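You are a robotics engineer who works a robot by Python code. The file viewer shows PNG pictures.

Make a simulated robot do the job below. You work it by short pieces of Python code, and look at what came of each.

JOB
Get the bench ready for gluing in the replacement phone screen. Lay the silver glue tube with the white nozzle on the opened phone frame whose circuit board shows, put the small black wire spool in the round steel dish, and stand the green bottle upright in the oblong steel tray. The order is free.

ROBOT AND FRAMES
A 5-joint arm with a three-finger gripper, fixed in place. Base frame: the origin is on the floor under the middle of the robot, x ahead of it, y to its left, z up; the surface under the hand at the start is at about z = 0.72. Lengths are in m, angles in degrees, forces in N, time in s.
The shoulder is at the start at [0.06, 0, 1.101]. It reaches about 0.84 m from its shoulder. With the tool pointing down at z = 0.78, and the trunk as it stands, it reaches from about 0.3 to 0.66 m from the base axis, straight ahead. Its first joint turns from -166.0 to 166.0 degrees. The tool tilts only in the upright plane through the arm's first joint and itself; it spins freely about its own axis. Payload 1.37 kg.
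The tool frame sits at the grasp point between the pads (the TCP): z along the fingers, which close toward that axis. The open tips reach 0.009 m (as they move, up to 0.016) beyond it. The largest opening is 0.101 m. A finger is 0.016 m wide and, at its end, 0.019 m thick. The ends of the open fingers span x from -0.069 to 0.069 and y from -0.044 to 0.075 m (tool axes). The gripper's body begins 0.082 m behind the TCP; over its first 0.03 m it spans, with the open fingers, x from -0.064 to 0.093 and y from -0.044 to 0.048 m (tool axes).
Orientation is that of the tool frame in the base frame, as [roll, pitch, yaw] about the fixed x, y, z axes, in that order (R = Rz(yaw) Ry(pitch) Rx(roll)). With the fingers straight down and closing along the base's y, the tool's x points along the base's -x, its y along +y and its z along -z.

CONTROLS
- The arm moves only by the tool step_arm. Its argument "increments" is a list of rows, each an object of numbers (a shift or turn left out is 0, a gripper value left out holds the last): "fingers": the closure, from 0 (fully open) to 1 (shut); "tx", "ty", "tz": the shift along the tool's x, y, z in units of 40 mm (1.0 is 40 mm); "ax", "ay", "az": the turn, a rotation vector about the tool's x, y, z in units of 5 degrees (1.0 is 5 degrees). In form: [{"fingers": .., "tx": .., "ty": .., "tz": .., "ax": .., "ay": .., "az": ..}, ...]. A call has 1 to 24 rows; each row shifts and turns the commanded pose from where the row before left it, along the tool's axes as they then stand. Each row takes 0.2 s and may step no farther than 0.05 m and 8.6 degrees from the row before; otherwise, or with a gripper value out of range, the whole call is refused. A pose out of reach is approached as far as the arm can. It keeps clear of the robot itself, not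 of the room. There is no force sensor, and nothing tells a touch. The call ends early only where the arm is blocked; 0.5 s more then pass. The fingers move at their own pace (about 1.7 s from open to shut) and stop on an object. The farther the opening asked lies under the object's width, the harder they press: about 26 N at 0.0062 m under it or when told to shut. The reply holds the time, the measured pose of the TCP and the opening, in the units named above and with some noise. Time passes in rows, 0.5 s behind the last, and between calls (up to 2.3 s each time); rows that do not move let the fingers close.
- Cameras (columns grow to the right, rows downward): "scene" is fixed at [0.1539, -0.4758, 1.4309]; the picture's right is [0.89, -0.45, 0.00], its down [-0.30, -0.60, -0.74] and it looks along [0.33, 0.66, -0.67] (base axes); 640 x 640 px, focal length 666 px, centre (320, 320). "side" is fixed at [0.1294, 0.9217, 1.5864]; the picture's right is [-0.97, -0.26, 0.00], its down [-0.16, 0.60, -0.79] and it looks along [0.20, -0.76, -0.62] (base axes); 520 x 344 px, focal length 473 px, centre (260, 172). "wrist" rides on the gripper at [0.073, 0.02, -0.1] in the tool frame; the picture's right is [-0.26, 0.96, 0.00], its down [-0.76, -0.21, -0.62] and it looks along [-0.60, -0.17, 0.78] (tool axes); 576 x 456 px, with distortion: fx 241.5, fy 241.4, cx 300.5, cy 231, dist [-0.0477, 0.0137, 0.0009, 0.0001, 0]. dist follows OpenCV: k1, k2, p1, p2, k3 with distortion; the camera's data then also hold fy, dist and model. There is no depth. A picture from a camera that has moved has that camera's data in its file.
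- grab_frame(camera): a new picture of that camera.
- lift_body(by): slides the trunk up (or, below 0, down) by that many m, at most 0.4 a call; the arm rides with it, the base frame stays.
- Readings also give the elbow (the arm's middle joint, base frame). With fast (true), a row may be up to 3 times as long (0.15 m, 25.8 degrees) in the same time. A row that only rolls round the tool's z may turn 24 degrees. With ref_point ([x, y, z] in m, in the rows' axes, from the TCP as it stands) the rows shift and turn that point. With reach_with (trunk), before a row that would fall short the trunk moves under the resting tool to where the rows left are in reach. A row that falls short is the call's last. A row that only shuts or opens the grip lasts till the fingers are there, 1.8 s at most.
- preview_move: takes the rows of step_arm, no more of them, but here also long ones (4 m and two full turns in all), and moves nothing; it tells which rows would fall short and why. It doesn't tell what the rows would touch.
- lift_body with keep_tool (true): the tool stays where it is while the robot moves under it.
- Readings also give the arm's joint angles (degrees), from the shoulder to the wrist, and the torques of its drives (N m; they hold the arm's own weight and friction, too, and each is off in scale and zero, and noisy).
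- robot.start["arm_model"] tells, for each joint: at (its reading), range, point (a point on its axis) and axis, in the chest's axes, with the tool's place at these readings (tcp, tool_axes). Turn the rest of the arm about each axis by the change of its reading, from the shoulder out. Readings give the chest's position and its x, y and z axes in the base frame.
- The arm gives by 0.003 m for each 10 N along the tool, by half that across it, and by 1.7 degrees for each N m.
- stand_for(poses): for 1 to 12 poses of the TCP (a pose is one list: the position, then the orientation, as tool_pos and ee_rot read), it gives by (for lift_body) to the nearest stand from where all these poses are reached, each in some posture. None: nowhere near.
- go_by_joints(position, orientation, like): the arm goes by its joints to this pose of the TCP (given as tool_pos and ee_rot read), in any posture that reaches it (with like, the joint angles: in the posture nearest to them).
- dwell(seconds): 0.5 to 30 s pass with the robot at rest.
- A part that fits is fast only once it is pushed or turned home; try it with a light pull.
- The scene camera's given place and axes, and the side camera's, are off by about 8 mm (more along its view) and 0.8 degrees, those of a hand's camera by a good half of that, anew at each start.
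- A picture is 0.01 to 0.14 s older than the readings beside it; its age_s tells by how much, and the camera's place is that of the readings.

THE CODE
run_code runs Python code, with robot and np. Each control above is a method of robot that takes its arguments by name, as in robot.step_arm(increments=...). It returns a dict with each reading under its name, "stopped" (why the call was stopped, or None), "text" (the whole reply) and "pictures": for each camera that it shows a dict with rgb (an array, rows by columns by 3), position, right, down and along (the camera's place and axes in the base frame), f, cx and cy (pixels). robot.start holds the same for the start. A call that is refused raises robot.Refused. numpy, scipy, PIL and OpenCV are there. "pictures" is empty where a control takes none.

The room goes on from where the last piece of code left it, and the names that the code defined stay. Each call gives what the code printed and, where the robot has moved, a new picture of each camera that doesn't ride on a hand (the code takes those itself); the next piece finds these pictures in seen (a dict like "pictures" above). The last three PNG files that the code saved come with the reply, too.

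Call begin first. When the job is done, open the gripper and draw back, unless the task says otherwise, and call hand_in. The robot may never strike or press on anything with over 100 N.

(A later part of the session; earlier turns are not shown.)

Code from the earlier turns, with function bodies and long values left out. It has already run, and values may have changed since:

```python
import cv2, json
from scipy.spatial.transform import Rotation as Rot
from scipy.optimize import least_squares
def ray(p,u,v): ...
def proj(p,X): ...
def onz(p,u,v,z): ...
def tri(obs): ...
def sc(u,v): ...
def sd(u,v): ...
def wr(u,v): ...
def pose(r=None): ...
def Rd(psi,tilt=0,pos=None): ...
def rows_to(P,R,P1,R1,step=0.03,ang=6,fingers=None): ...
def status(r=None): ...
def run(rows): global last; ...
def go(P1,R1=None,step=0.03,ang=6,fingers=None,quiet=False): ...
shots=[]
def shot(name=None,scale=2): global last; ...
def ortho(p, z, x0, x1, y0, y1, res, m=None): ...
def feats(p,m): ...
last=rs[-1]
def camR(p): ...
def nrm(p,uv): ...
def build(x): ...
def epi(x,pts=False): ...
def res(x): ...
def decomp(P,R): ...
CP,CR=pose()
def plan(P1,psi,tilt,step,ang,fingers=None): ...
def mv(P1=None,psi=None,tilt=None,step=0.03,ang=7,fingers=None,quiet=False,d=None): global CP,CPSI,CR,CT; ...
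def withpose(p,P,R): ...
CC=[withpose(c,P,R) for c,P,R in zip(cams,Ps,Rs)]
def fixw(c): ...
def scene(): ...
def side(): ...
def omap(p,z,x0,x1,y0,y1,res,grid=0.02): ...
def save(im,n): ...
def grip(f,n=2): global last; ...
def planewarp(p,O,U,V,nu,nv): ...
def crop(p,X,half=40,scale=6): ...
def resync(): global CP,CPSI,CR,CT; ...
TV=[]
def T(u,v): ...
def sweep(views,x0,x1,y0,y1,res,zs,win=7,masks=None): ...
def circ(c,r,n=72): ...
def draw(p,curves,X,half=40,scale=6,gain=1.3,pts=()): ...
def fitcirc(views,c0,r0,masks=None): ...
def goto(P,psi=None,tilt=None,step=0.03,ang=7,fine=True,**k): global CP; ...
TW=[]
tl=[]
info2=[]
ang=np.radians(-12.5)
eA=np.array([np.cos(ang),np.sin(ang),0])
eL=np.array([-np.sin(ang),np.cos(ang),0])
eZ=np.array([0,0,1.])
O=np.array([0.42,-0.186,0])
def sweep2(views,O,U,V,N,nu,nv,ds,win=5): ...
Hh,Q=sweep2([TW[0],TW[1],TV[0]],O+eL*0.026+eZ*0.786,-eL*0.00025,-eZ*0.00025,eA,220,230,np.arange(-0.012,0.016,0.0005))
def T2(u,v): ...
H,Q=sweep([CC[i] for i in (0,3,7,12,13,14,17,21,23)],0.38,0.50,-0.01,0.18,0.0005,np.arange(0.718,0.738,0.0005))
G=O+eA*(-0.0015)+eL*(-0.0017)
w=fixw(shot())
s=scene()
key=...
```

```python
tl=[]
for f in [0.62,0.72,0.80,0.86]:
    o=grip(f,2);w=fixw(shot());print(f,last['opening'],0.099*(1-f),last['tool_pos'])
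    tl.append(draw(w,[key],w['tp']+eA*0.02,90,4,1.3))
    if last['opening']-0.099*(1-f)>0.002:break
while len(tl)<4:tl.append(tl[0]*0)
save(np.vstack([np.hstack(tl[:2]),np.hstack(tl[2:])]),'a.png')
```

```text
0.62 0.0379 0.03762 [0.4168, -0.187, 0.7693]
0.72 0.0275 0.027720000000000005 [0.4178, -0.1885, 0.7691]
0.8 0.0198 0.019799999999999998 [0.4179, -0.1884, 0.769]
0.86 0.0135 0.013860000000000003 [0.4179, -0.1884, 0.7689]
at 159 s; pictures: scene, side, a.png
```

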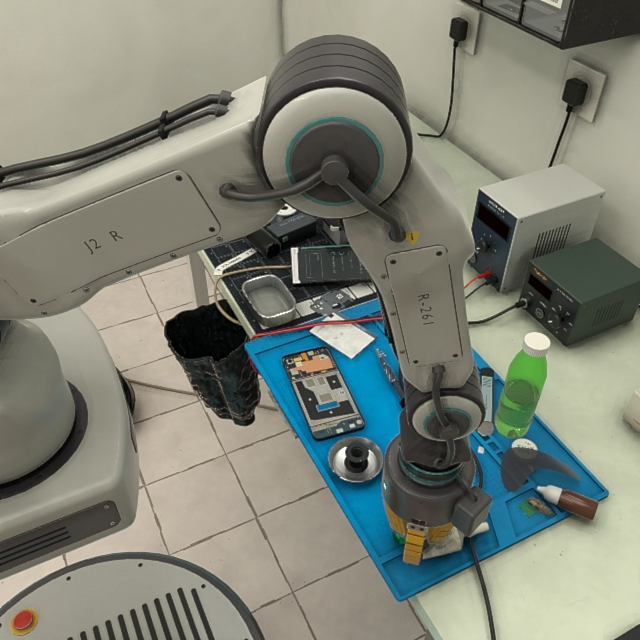

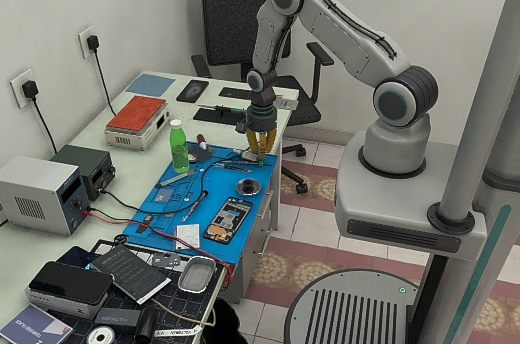

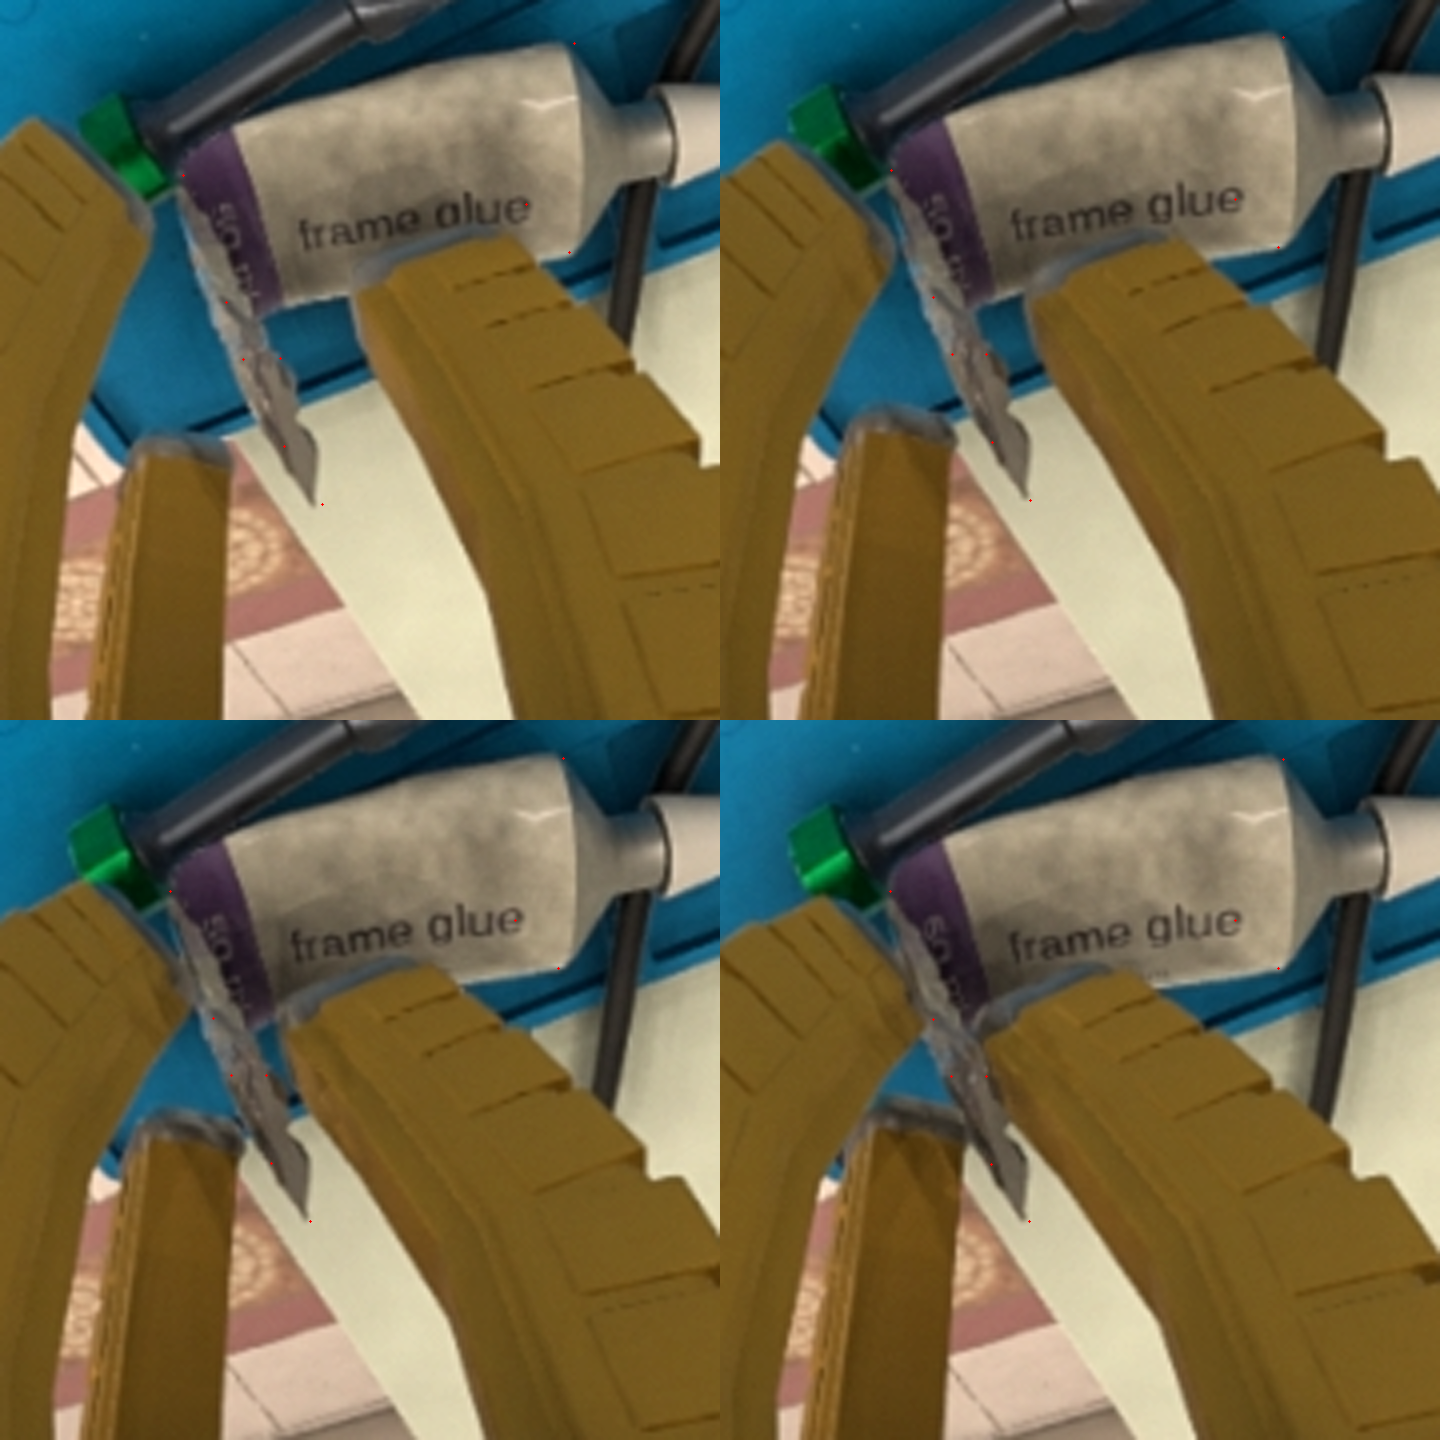

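```python
tl=[]
for f in [0.91,1.0]:
    o=grip(f,3);w=fixw(shot());print(f,last['opening'],0.099*(1-f),last['tool_pos'])
    tl.append(draw(w,[key],w['tp']+eA*0.02,90,4,1.3))
wg=w;Pg,Rg=pose();resync()
keyT=(key-Pg)@Rg
mv(d=[0,0,0.012],step=0.004)
w=fixw(shot());print(last['opening']);s=scene()
kk=keyT@w['tR'].T+w['tp']
tl.append(draw(w,[kk],w['tp']+eA*0.02,90,4,1.3));tl.append(draw(s,[kk],w['tp']+eA*0.03-eZ*0.02,60,6,1.2))
save(np.vstack([np.hstack(tl[:2]),np.hstack(tl[2:])]),'a.png')
```

```text
0.91 0.0089 0.008909999999999998 [0.418, -0.1883, 0.7687]
1.0 0.0055 0.0 [0.4187, -0.1873, 0.7693]
pos [ 0.4192 -0.1868  0.7811] err mm [ 0.5  0.5 -0.2] deg [ 0. -0.  0.] open 0.0055 tau [0.09, -16.65, 0.92, -4.3, 0.11, 0.21, 0.16]
0.0055
at 164 s; pictures: scene, side, a.png
```

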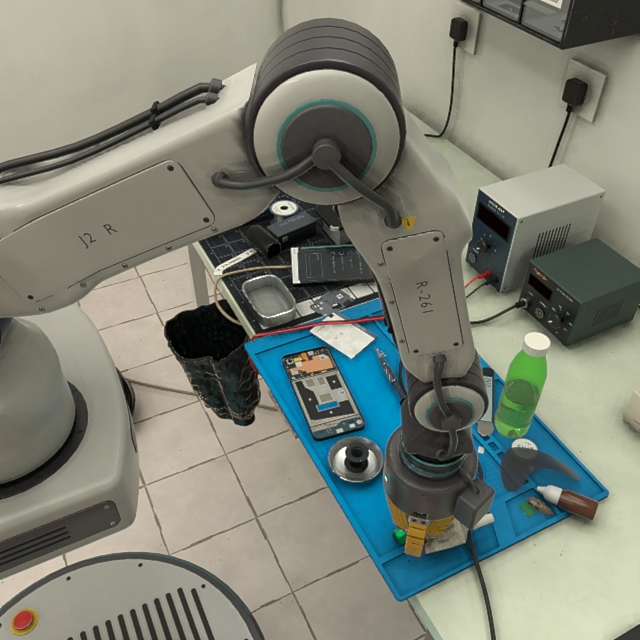

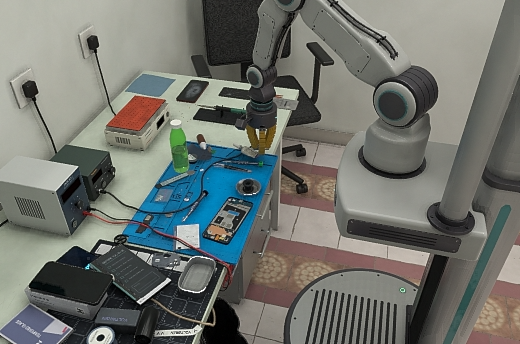

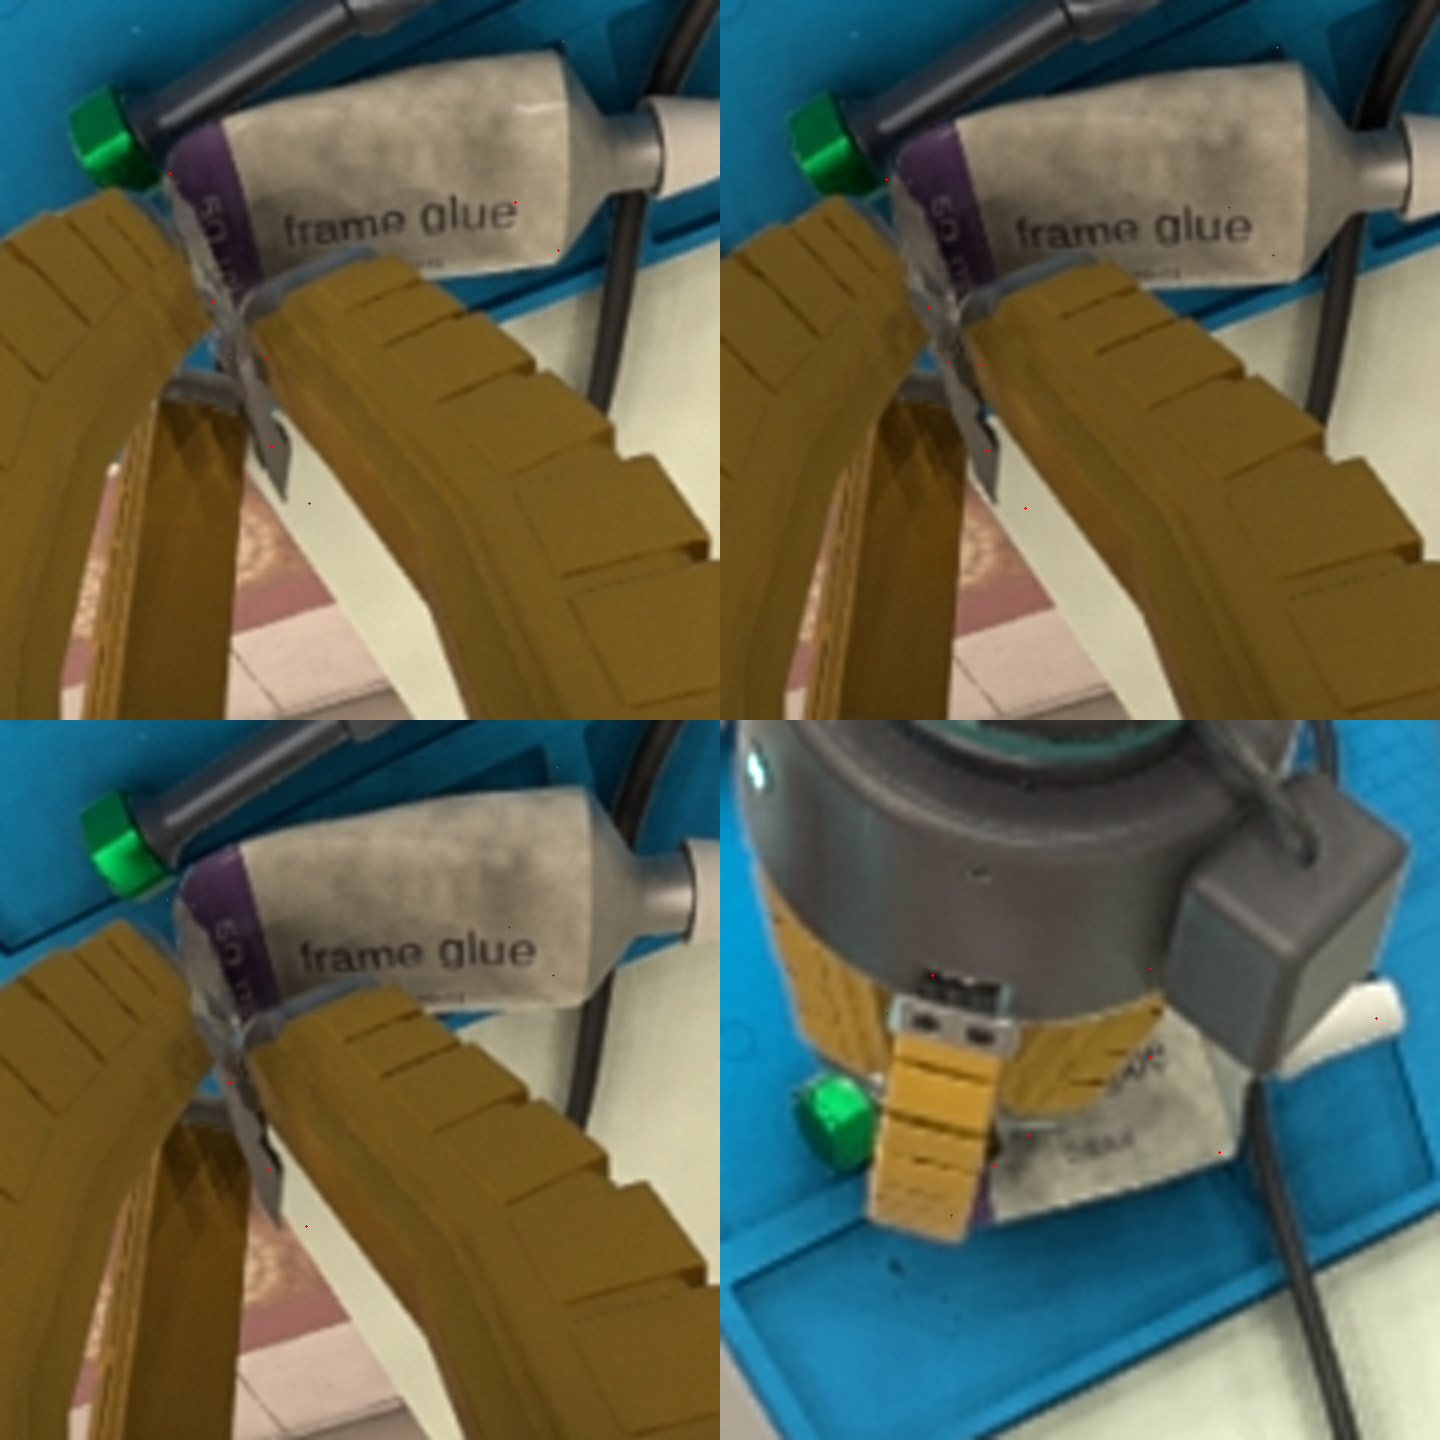

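```python
mv(d=[0,0,0.04],step=0.008)
mv([0.44,-0.06,0.82],-50,0,step=0.015,ang=5)
goto([0.435,0.037,0.81],-7.5,0,step=0.015,ang=5,fine=False)
w=fixw(shot());s=scene();d=side();print(last['opening'])
kk=keyT@w['tR'].T+w['tp'];c=kk[1]
a,ia=crop(w,c,120,3);b,ib=crop(s,c,45,8);e,ie=crop(d,c,36,10)
save(np.hstack([draw(w,[kk],c,120,3,1.3),draw(s,[kk],c,45,8,1.2)]),'a.png');save(draw(d,[kk],c,36,10,1.2),'b.png');print(ia,ib,ie,kk)
```

```text
pos [ 0.419  -0.1892  0.8203] err mm [ 0.3 -1.9 -1. ] deg [ 0. -0.  0.] open 0.0055 tau [0.19, -16.01, 0.94, -5.2, 0.1, 0.21, 0.17]
pos [ 0.4402 -0.061   0.818 ] err mm [ 0.2 -1.  -2. ] deg [ 0.   0.1 -0.5] open 0.0055 tau [0.25, -15.85, 0.87, -4.61, 0.11, 0.12, 0.21]
pos [0.4351 0.0346 0.8071] err mm [ 0.1 -2.4 -2.9] deg [-0.1  0.2 -0.4] open 0.0055 tau [-0.29, -14.98, 0.99, -4.24, 0.11, 0.11, 0.21]
0.0055
(np.int64(256), np.int64(67), 3) (np.int64(277), np.int64(317), 8) (np.int64(191), np.int64(167), 10) [[0.4432 0.1291 0.775 ]
 [0.4376 0.0809 0.7831]
 [0.456  0.0405 0.8117]
 [0.4236 0.0457 0.8198]
 [0.4535 0.0363 0.8001]
 [0.4199 0.0407 0.81  ]
 [0.4501 0.0316 0.7797]
 [0.4122 0.0377 0.7872]
 [0.4551 0.0868 0.7731]
 [0.4187 0.0928 0.7785]]
at 171 s; pictures: scene, side, a.png, b.png
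```

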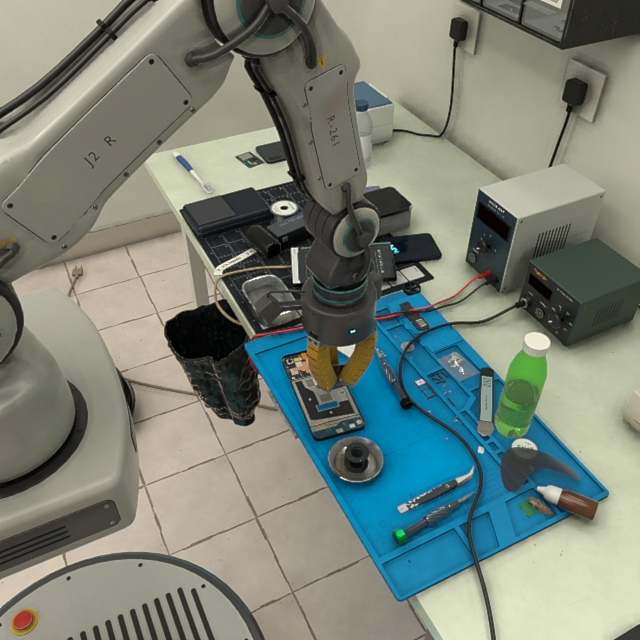

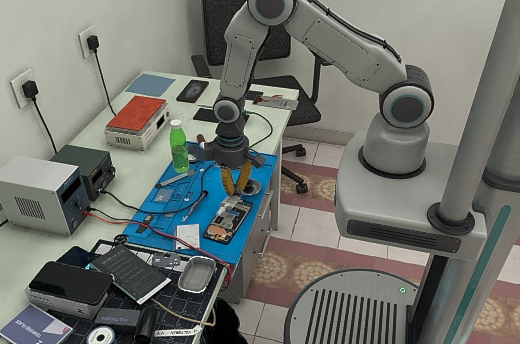

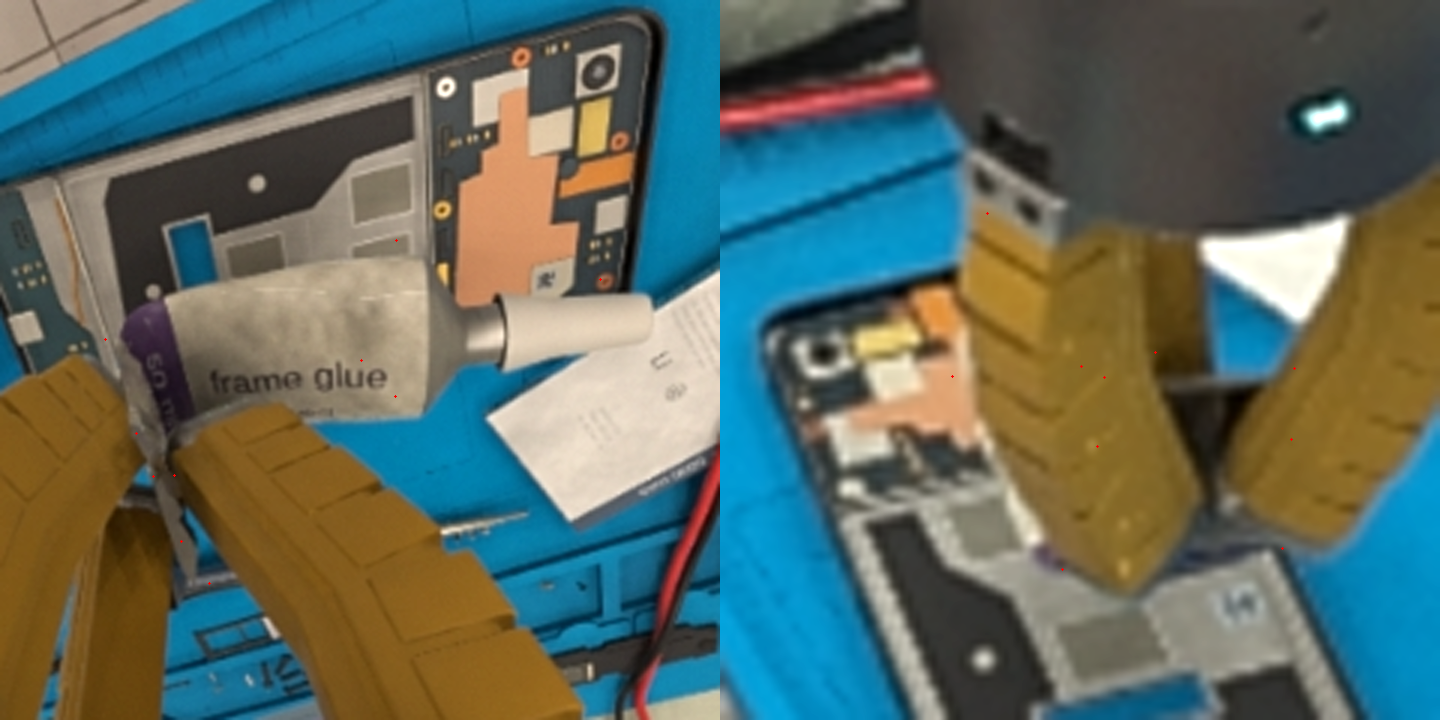

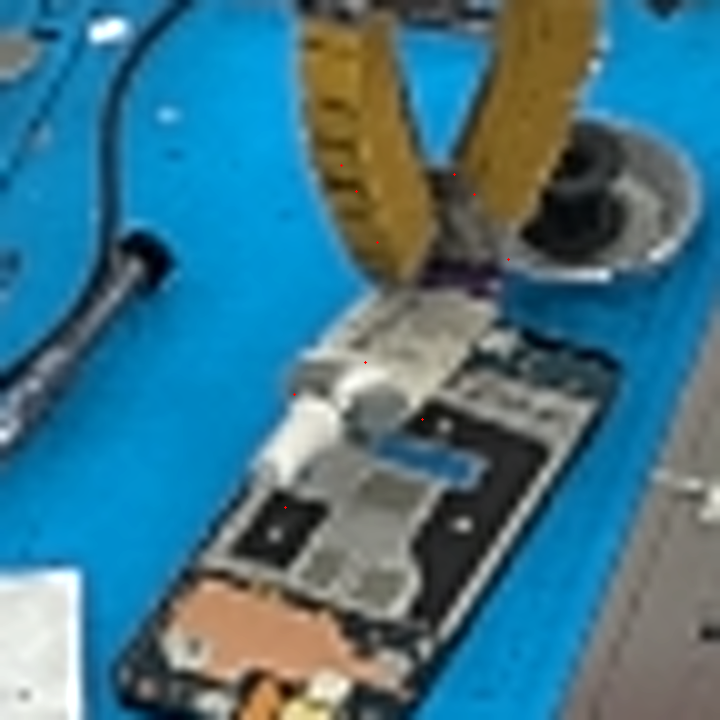

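```python
def px(inf,u,v): return np.array([inf[0]+(u+.5)/inf[2]-.5,inf[1]+(v+.5)/inf[2]-.5])
obs=[(w,0,px(ia,647,317)),(d,0,px(ie,272,465)),(w,1,px(ia,381,378)),(w,9,px(ia,428,262)),(w,8,px(ia,422,415)),(w,2,px(ia,194,578))]
piv=w['tp']+[0,0,-0.006]
def tf(x,K): return Rot.from_rotvec(x[3:]).apply(K-piv)+piv+x[:3]
r=least_squares(lambda x:np.r_[np.concatenate([proj(c,tf(x,kk[i]))[0]-uv for c,i,uv in obs]),x[:3]/0.002,x[3:]/0.2],np.zeros(6))
print(r.x[:3],np.degrees(r.x[3:]),r.fun.round(1))
# simple body model in the pick-up frame
roll=np.radians(13);eLr=eL*np.cos(roll)+eZ*np.sin(roll);eZr=-eL*np.sin(roll)+eZ*np.cos(roll)
body=[]
for a_,h,zc in [(3,0.003,0.7385),(8,0.004,0.7375),(20,0.0058,0.737),(35,0.0075,0.7372),(54,0.0105,0.7378)]:
    for t in np.linspace(0,2*np.pi,16,endpoint=False):
        body.append(O+eA*a_/1000+eL*0.0038+eZ*zc+eLr*0.0188*np.cos(t)+eZr*h*np.sin(t))
body=np.array(body)
toT=lambda K:(tf(r.x,((K-Pg)@Rg)@w['tR'].T+w['tp'])-w['tp'])@w['tR']
bodyT=toT(body);keyT2=toT(key);axT=toT(np.array([O,O+eA,O+eLr]));axT=axT[1:]-axT[0]
for psi,t in [(-7.5,0),(-5,10),(-5,13)]:
    P=np.array([0.44,0.037,0.77]);R=Rd(psi,t,P);B=bodyT@R.T+P;K=keyT2@R.T+P;A=axT@R.T
    print(psi,t,'axis az',np.degrees(np.arctan2(A[0,1],A[0,0])).round(1),'pitch',np.degrees(np.arcsin(A[0,2])).round(1),'roll',np.degrees(np.arcsin(A[1,2])).round(1),'low',B[B[:,2].argmin()],'centre',B[48:64].mean(0),'tip',K[0])
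save(draw(w,[bodyT@w['tR'].T+w['tp'],keyT2@w['tR'].T+w['tp']],c,120,4,1.3),'a.png')
```

```text
[ 0.0001 -0.0002 -0.0027] [ 9.2361 -1.1591 -1.9555] [ 0.8  0.8 -0.7  0.8 -0.3 -0.4 -0.2 -1.1 -1.2  0.   0.5  1.   0.  -0.1
 -1.3  0.8 -0.1 -0.2]
-7.5 0 axis az 80.4 pitch 9.1 roll 13.1 low [0.4491 0.0494 0.7316] centre [0.4412 0.0769 0.7413] tip [0.4509 0.1335 0.7512]
-5 10 axis az 84.7 pitch 11.1 roll 3.3 low [0.4489 0.0511 0.7333] centre [0.4444 0.0773 0.7423] tip [0.4497 0.1342 0.7543]
-5 13 axis az 85.3 pitch 11.7 roll 0.4 low [0.4437 0.0519 0.7337] centre [0.4458 0.0775 0.7428] tip [0.4505 0.1343 0.7553]
at 171 s; pictures: a.png
```

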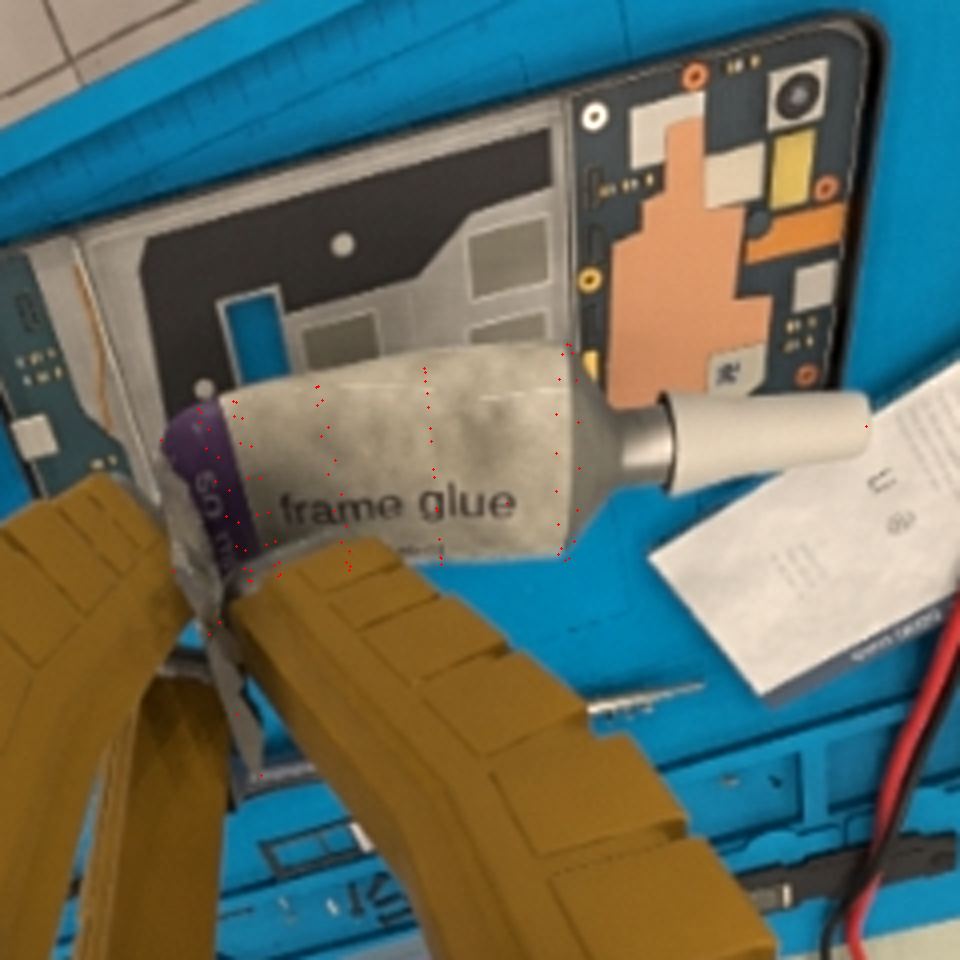

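```python
goto([0.4305,0.037,0.79],-7.5,11,step=0.008,ang=3)
goto([0.4305,0.037,0.774],step=0.005,fine=False)
def rawshot():
    w=fixw(shot());shots.pop();return w
ref=rawshot()
def shift(w,ref,box):
    u0,u1,v0,v1=box
    a=cv2.cvtColor(ref['rgb'],cv2.COLOR_RGB2GRAY);b=cv2.cvtColor(w['rgb'],cv2.COLOR_RGB2GRAY)
    c=np.array([[[(u0+u1)/2,(v0+v1)/2]]],'f4')
    q,st,_=cv2.calcOpticalFlowPyrLK(a,b,c,None,winSize=(u1-u0,v1-v0),maxLevel=1)
    return (q-c).ravel().round(2)
box=(345,386,184,200)
for z in [0.770,0.7675,0.765,0.763]:
    goto([0.4305,0.037,z],step=0.005,fine=False)
    w=rawshot();sh=shift(w,ref,box);print(z,last['tool_pos'],sh,last['opening'])
    if np.linalg.norm(sh)>0.6:break
s=scene();d=side();c=keyT2[1]@w['tR'].T+w['tp']
save(np.hstack([draw(w,[],c,120,3,1.3),draw(d,[],c,36,10,1.2)]),'a.png')
```

```text
pos [0.4315 0.0388 0.7906] err mm [1.  1.8 0.6] deg [-0.   0.  -0.1] open 0.0055 tau [-0.1, -14.21, 0.93, -2.51, 0.11, -0.33, 0.21]
pos [0.4299 0.0371 0.7913] err mm [-0.6  0.1  1.3] deg [-0.   0.1 -0.3] open 0.0055 tau [0.11, -14.66, 0.88, -2.65, 0.1, -0.34, 0.15]
pos [0.4311 0.0354 0.7733] err mm [ 0.6 -1.6 -0.7] deg [-0.2  0.  -0.3] open 0.0055 tau [0.33, -14.73, 0.91, -3.09, 0.12, -0.36, 0.14]
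pos [0.4302 0.0387 0.7712] err mm [-0.3  1.7  1.2] deg [-0.   0.1 -0.1] open 0.0055 tau [0.03, -14.78, 0.86, -2.81, 0.11, -0.34, 0.19]
0.77 [0.4303, 0.0386, 0.7713] [ 0.26 -0.12] 0.0055
pos [0.4299 0.0348 0.7673] err mm [-0.6 -2.2 -0.2] deg [-0.   0.1 -0.2] open 0.0055 tau [-0.27, -14.79, 0.93, -2.81, 0.11, -0.38, 0.2]
0.7675 [0.43, 0.0351, 0.7669] [ 0.21 -0.09] 0.0055
pos [0.4305 0.0373 0.7639] err mm [ 0.   0.3 -1.1] deg [ 0.1  0.1 -0.1] open 0.0054 tau [-0.14, -14.95, 1.01, -2.71, 0.11, -0.29, 0.2]
0.765 [0.4304, 0.0373, 0.7638] [1.31 0.72] 0.0054
at 178 s; pictures: scene, side, a.png
```

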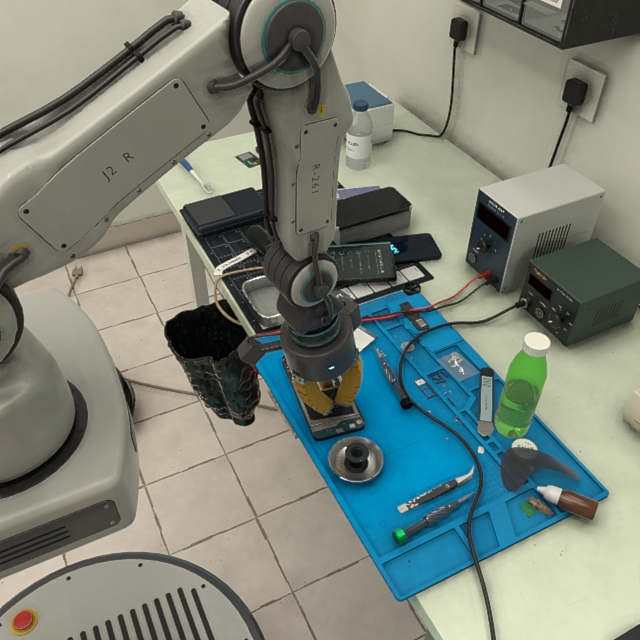

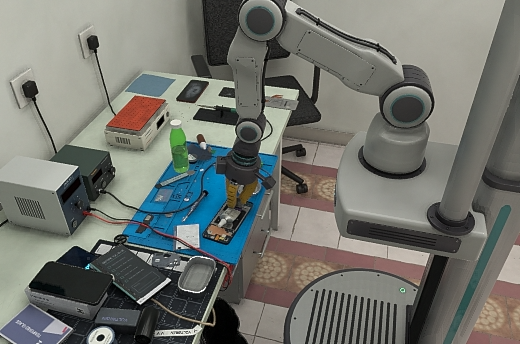

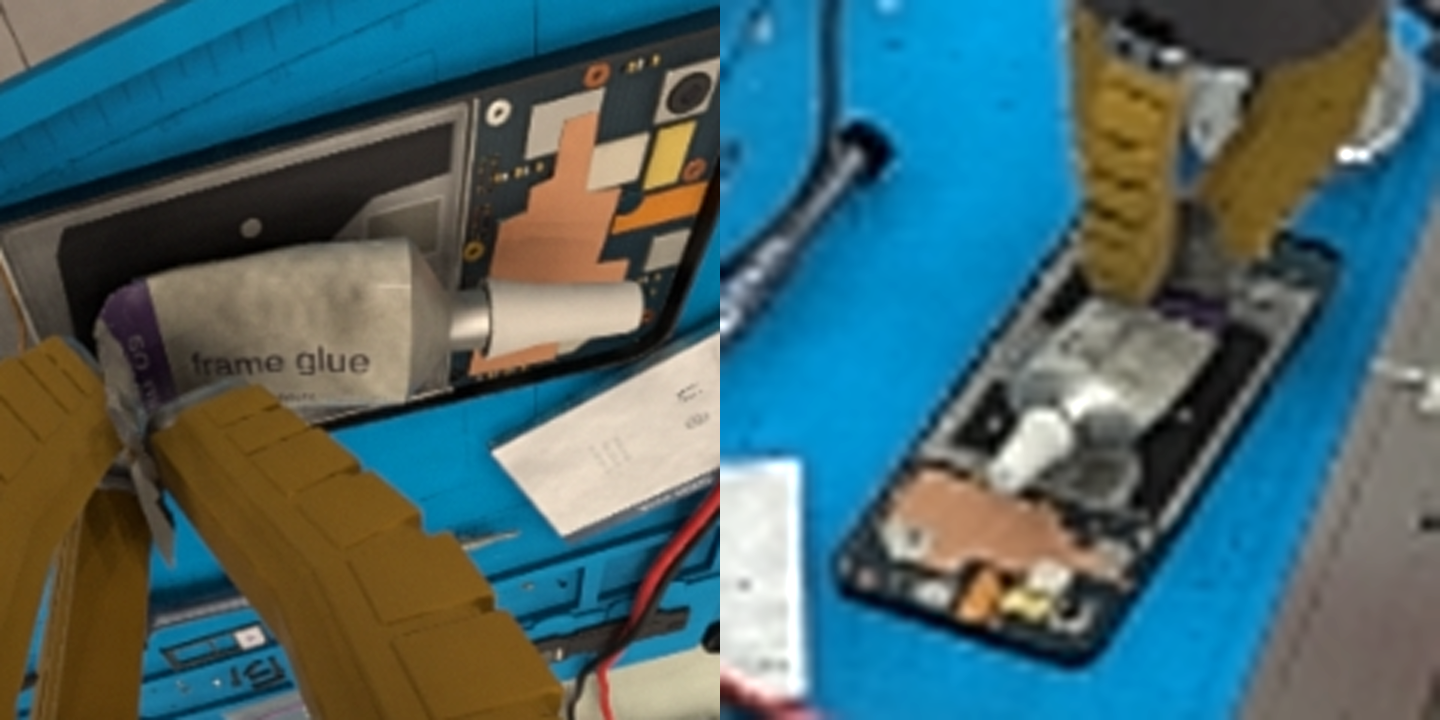

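```python
tl=[]
for f in [0.90,0.84,0.72,0.48]:
    grip(f,2);w=rawshot();print(f,last['opening'],last['tool_pos'])
    tl.append(draw(w,[],c,120,3,1.3))
save(np.vstack([np.hstack(tl[:2]),np.hstack(tl[2:])]),'a.png')
```

```text
0.9 0.0097 [0.4308, 0.0376, 0.7637]
0.84 0.0153 [0.4304, 0.0373, 0.7635]
0.72 0.0273 [0.431, 0.0373, 0.7642]
0.48 0.0521 [0.4306, 0.037, 0.764]
at 185 s; pictures: scene, side, a.png
```

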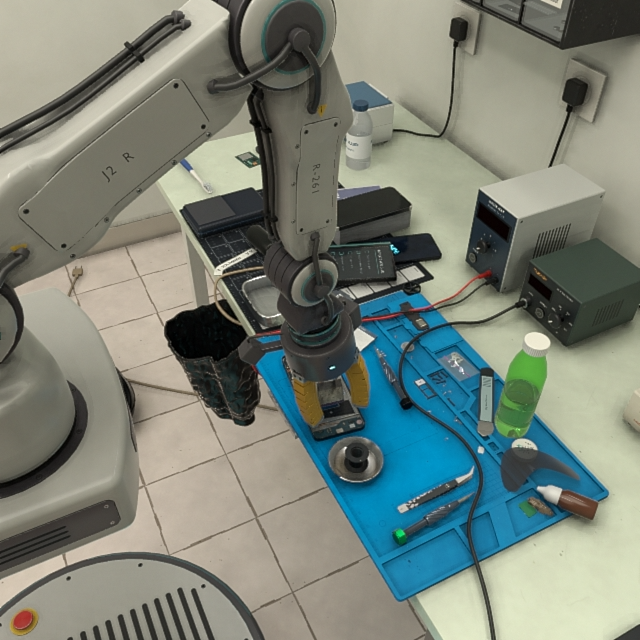

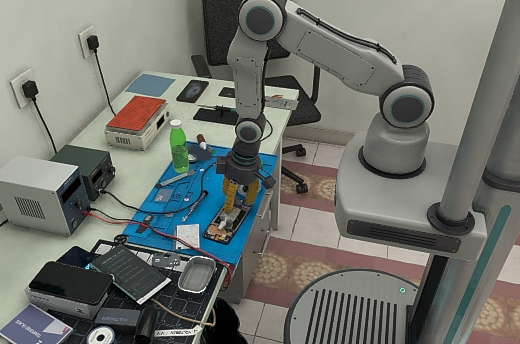

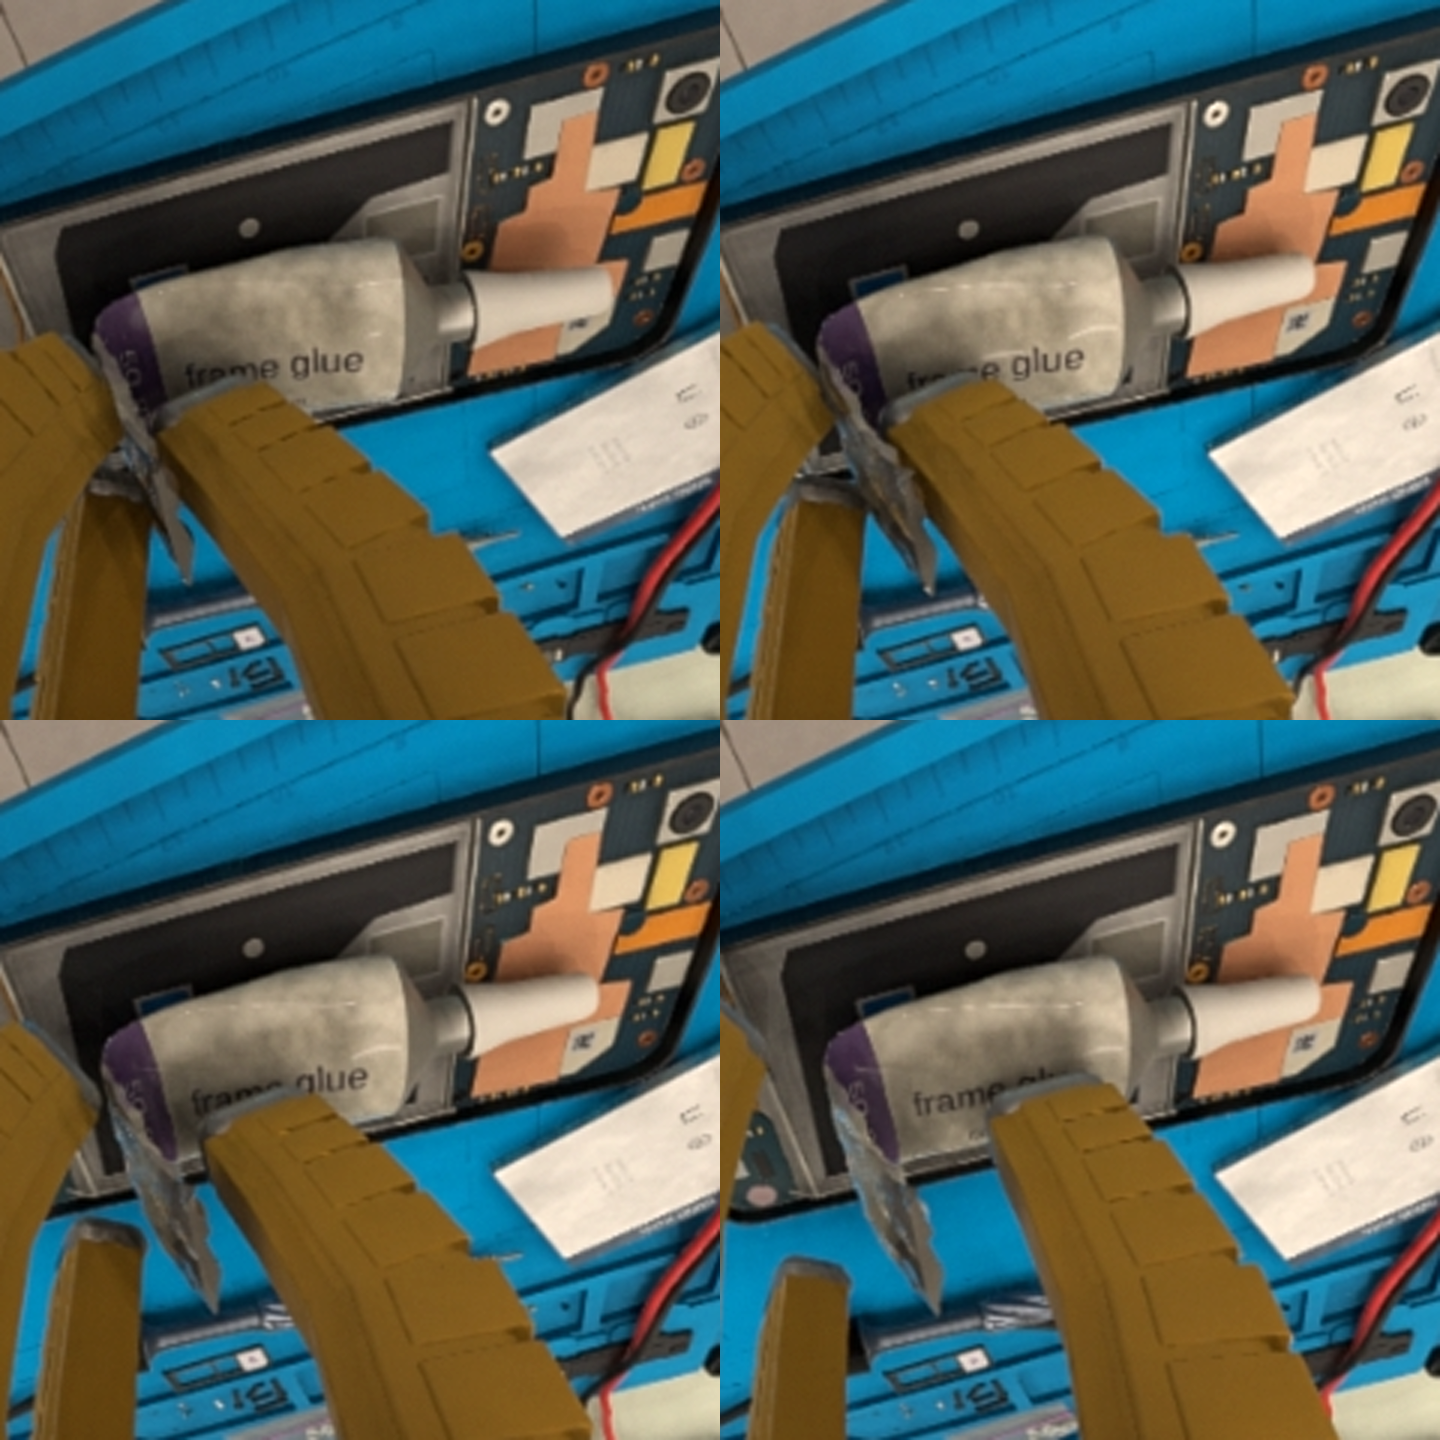

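```python
resync()
mv(CP-CR[:,2]*0.06,step=0.01)
goto([0.45,0.06,0.88],0,0,fingers=0,fine=False)
w=fixw(shot());save(draw(w,[],[0.437,0.08,0.73],120,4,1.2),'c.png')
cap,_=fitcirc([CC[0],CC[1],CC[24],CC[25],CC[5]],tri([(CC[0],535/2,548/2),(CC[1],686/2,539/2),(CC[24],537,341),(CC[25],175.5,121.6)])[0],0.0148);print('cap',cap)
tl=[]
for cam in (CC[24],CC[25],CC[1]):
    v=cap[:3]-cam['position'];v[2]=0;v/=np.linalg.norm(v);U=np.array([v[1],-v[0],0]);rr=0.00025
    im=planewarp(cam,np.array([cap[0],cap[1],0.91])-U*0.05,U*rr,-eZ*rr,400,840);ov=im.copy()
    for z in np.arange(0.71,0.911,0.01):
        k=int(round((0.91-z)/rr));cv2.line(ov,(0,k),(400,k),(255,255,255));cv2.putText(ov,'%.2f'%z,(2,k-2),0,.45,(255,0,0))
    for k in range(0,400,40):cv2.line(ov,(k,0),(k,840),(255,255,255) if k!=200 else (255,0,0))
    tl.append(cv2.addWeighted(im,.55,ov,.45,0))
save(np.hstack(tl),'a.png')
tl=[omap(CC[i],0.746,0.38,0.51,0.21,0.37,0.00025) for i in (5,22,24,25)]
save(np.vstack([np.hstack(tl[:2]),np.hstack(tl[2:])]),'b.png')
```

```text
pos [0.4184 0.0368 0.8234] err mm [-1.   0.9  0.5] deg [0.1 0.  0. ] open 0.0521 tau [-0.09, -13.44, 0.95, -3.49, 0.11, -0.23, 0.18]
pos [0.4495 0.062  0.8794] err mm [-0.5  2.  -0.6] deg [ 0.1 -0.1 -0.2] open 0.0985 tau [0.29, -14.45, 0.91, -5.93, 0.11, 0.26, 0.13]
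cap [ 0.6381 -0.0908  0.8879  0.0152]
at 190 s; pictures: scene, side, c.png, a.png, b.png
```

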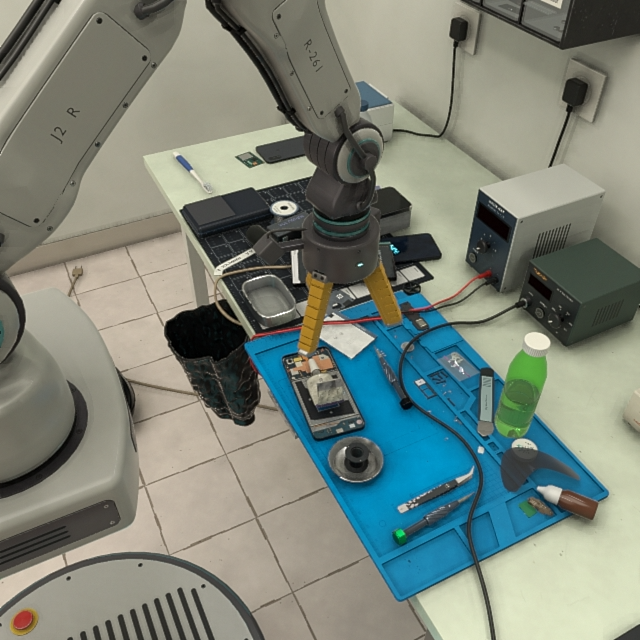

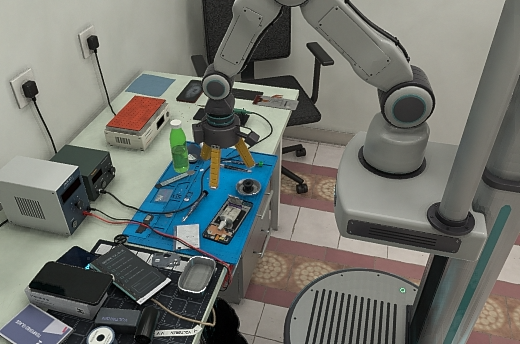

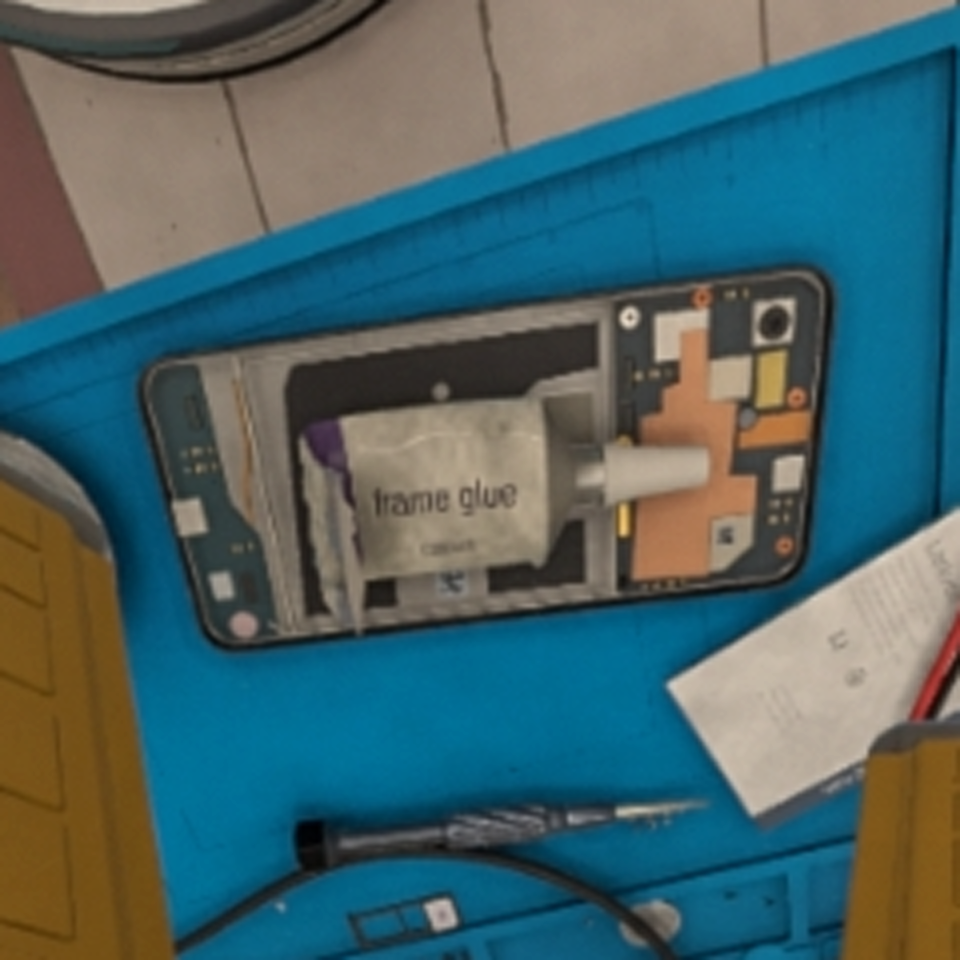

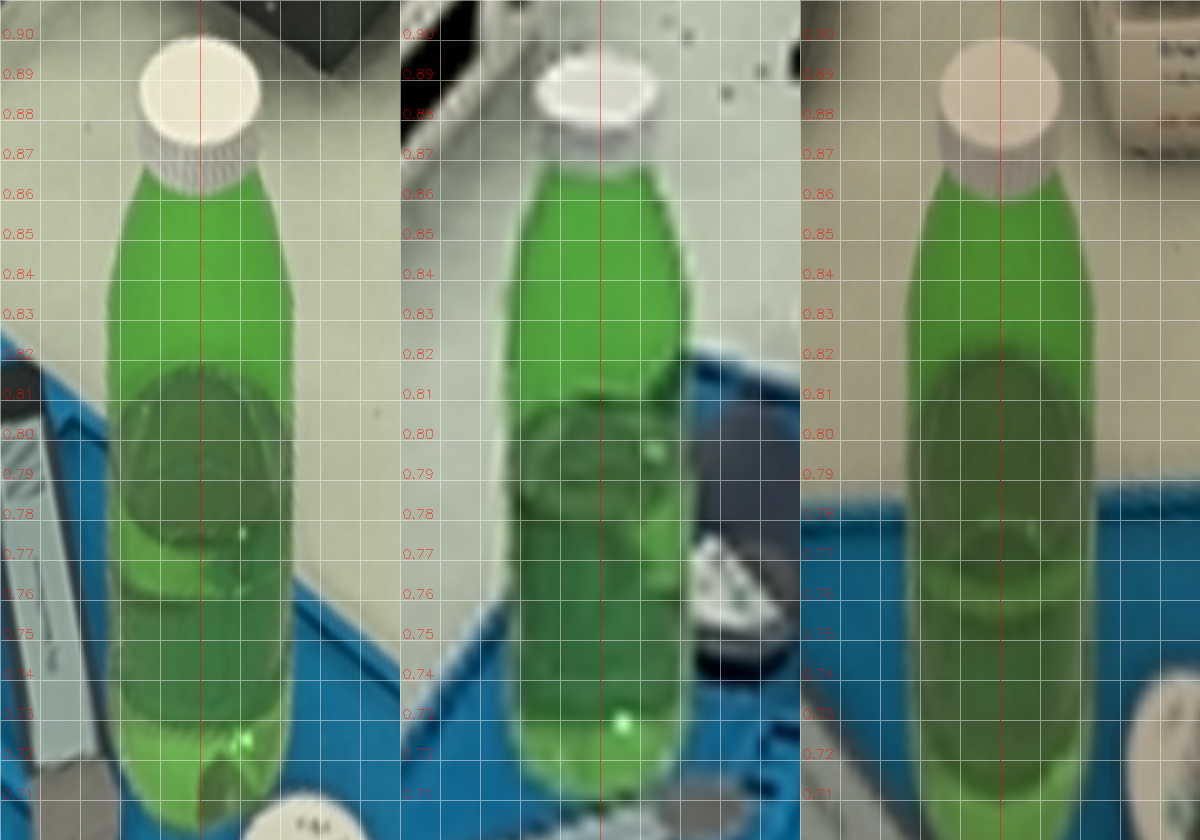

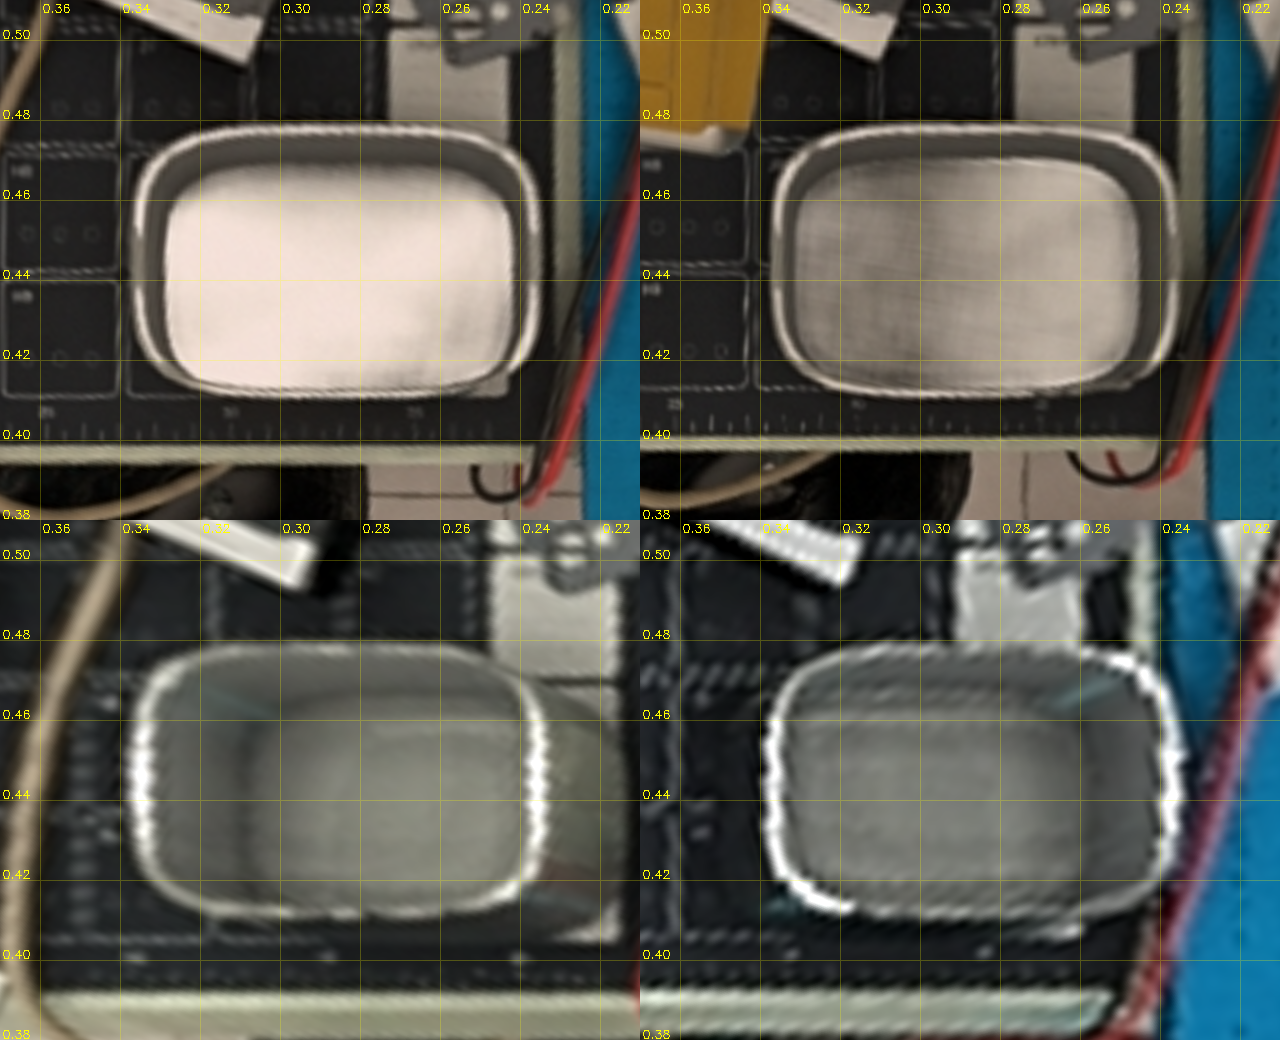

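```python
B=np.array([0.6381,-0.0908,0])
print(onz(CC[24],567,345,0.72),onz(CC[24],522,307,0.72))
print(robot.stand_for(poses=[[0.6381,-0.0908,0.836,180,0,180],[0.6381,-0.0908,0.93,180,0,180],[0.4445,0.286,0.836,180,0,180],[0.4445,0.286,0.93,180,0,180]])['text'])
goto([0.52,-0.03,0.93],0,0,fingers=0.2,fine=False)
rows,_=plan(B+eZ*0.925,0,0,0.02,5)
print(robot.preview_move(increments=rows+[{'tz':0.45}]*5)['text'])
```

```text
[ 0.8218 -0.0006  0.72  ] [0.8173 0.101  0.72  ]
by: None
pos [ 0.5214 -0.0307  0.9306] err mm [ 1.4 -0.7  0.6] deg [ 0.1 -0.  -0.2] open 0.0788 tau [-0.27, -16.83, 0.9, -6.96, 0.12, 0.03, 0.19]
every row is in reach
at 191 s; pictures: scene, side
```

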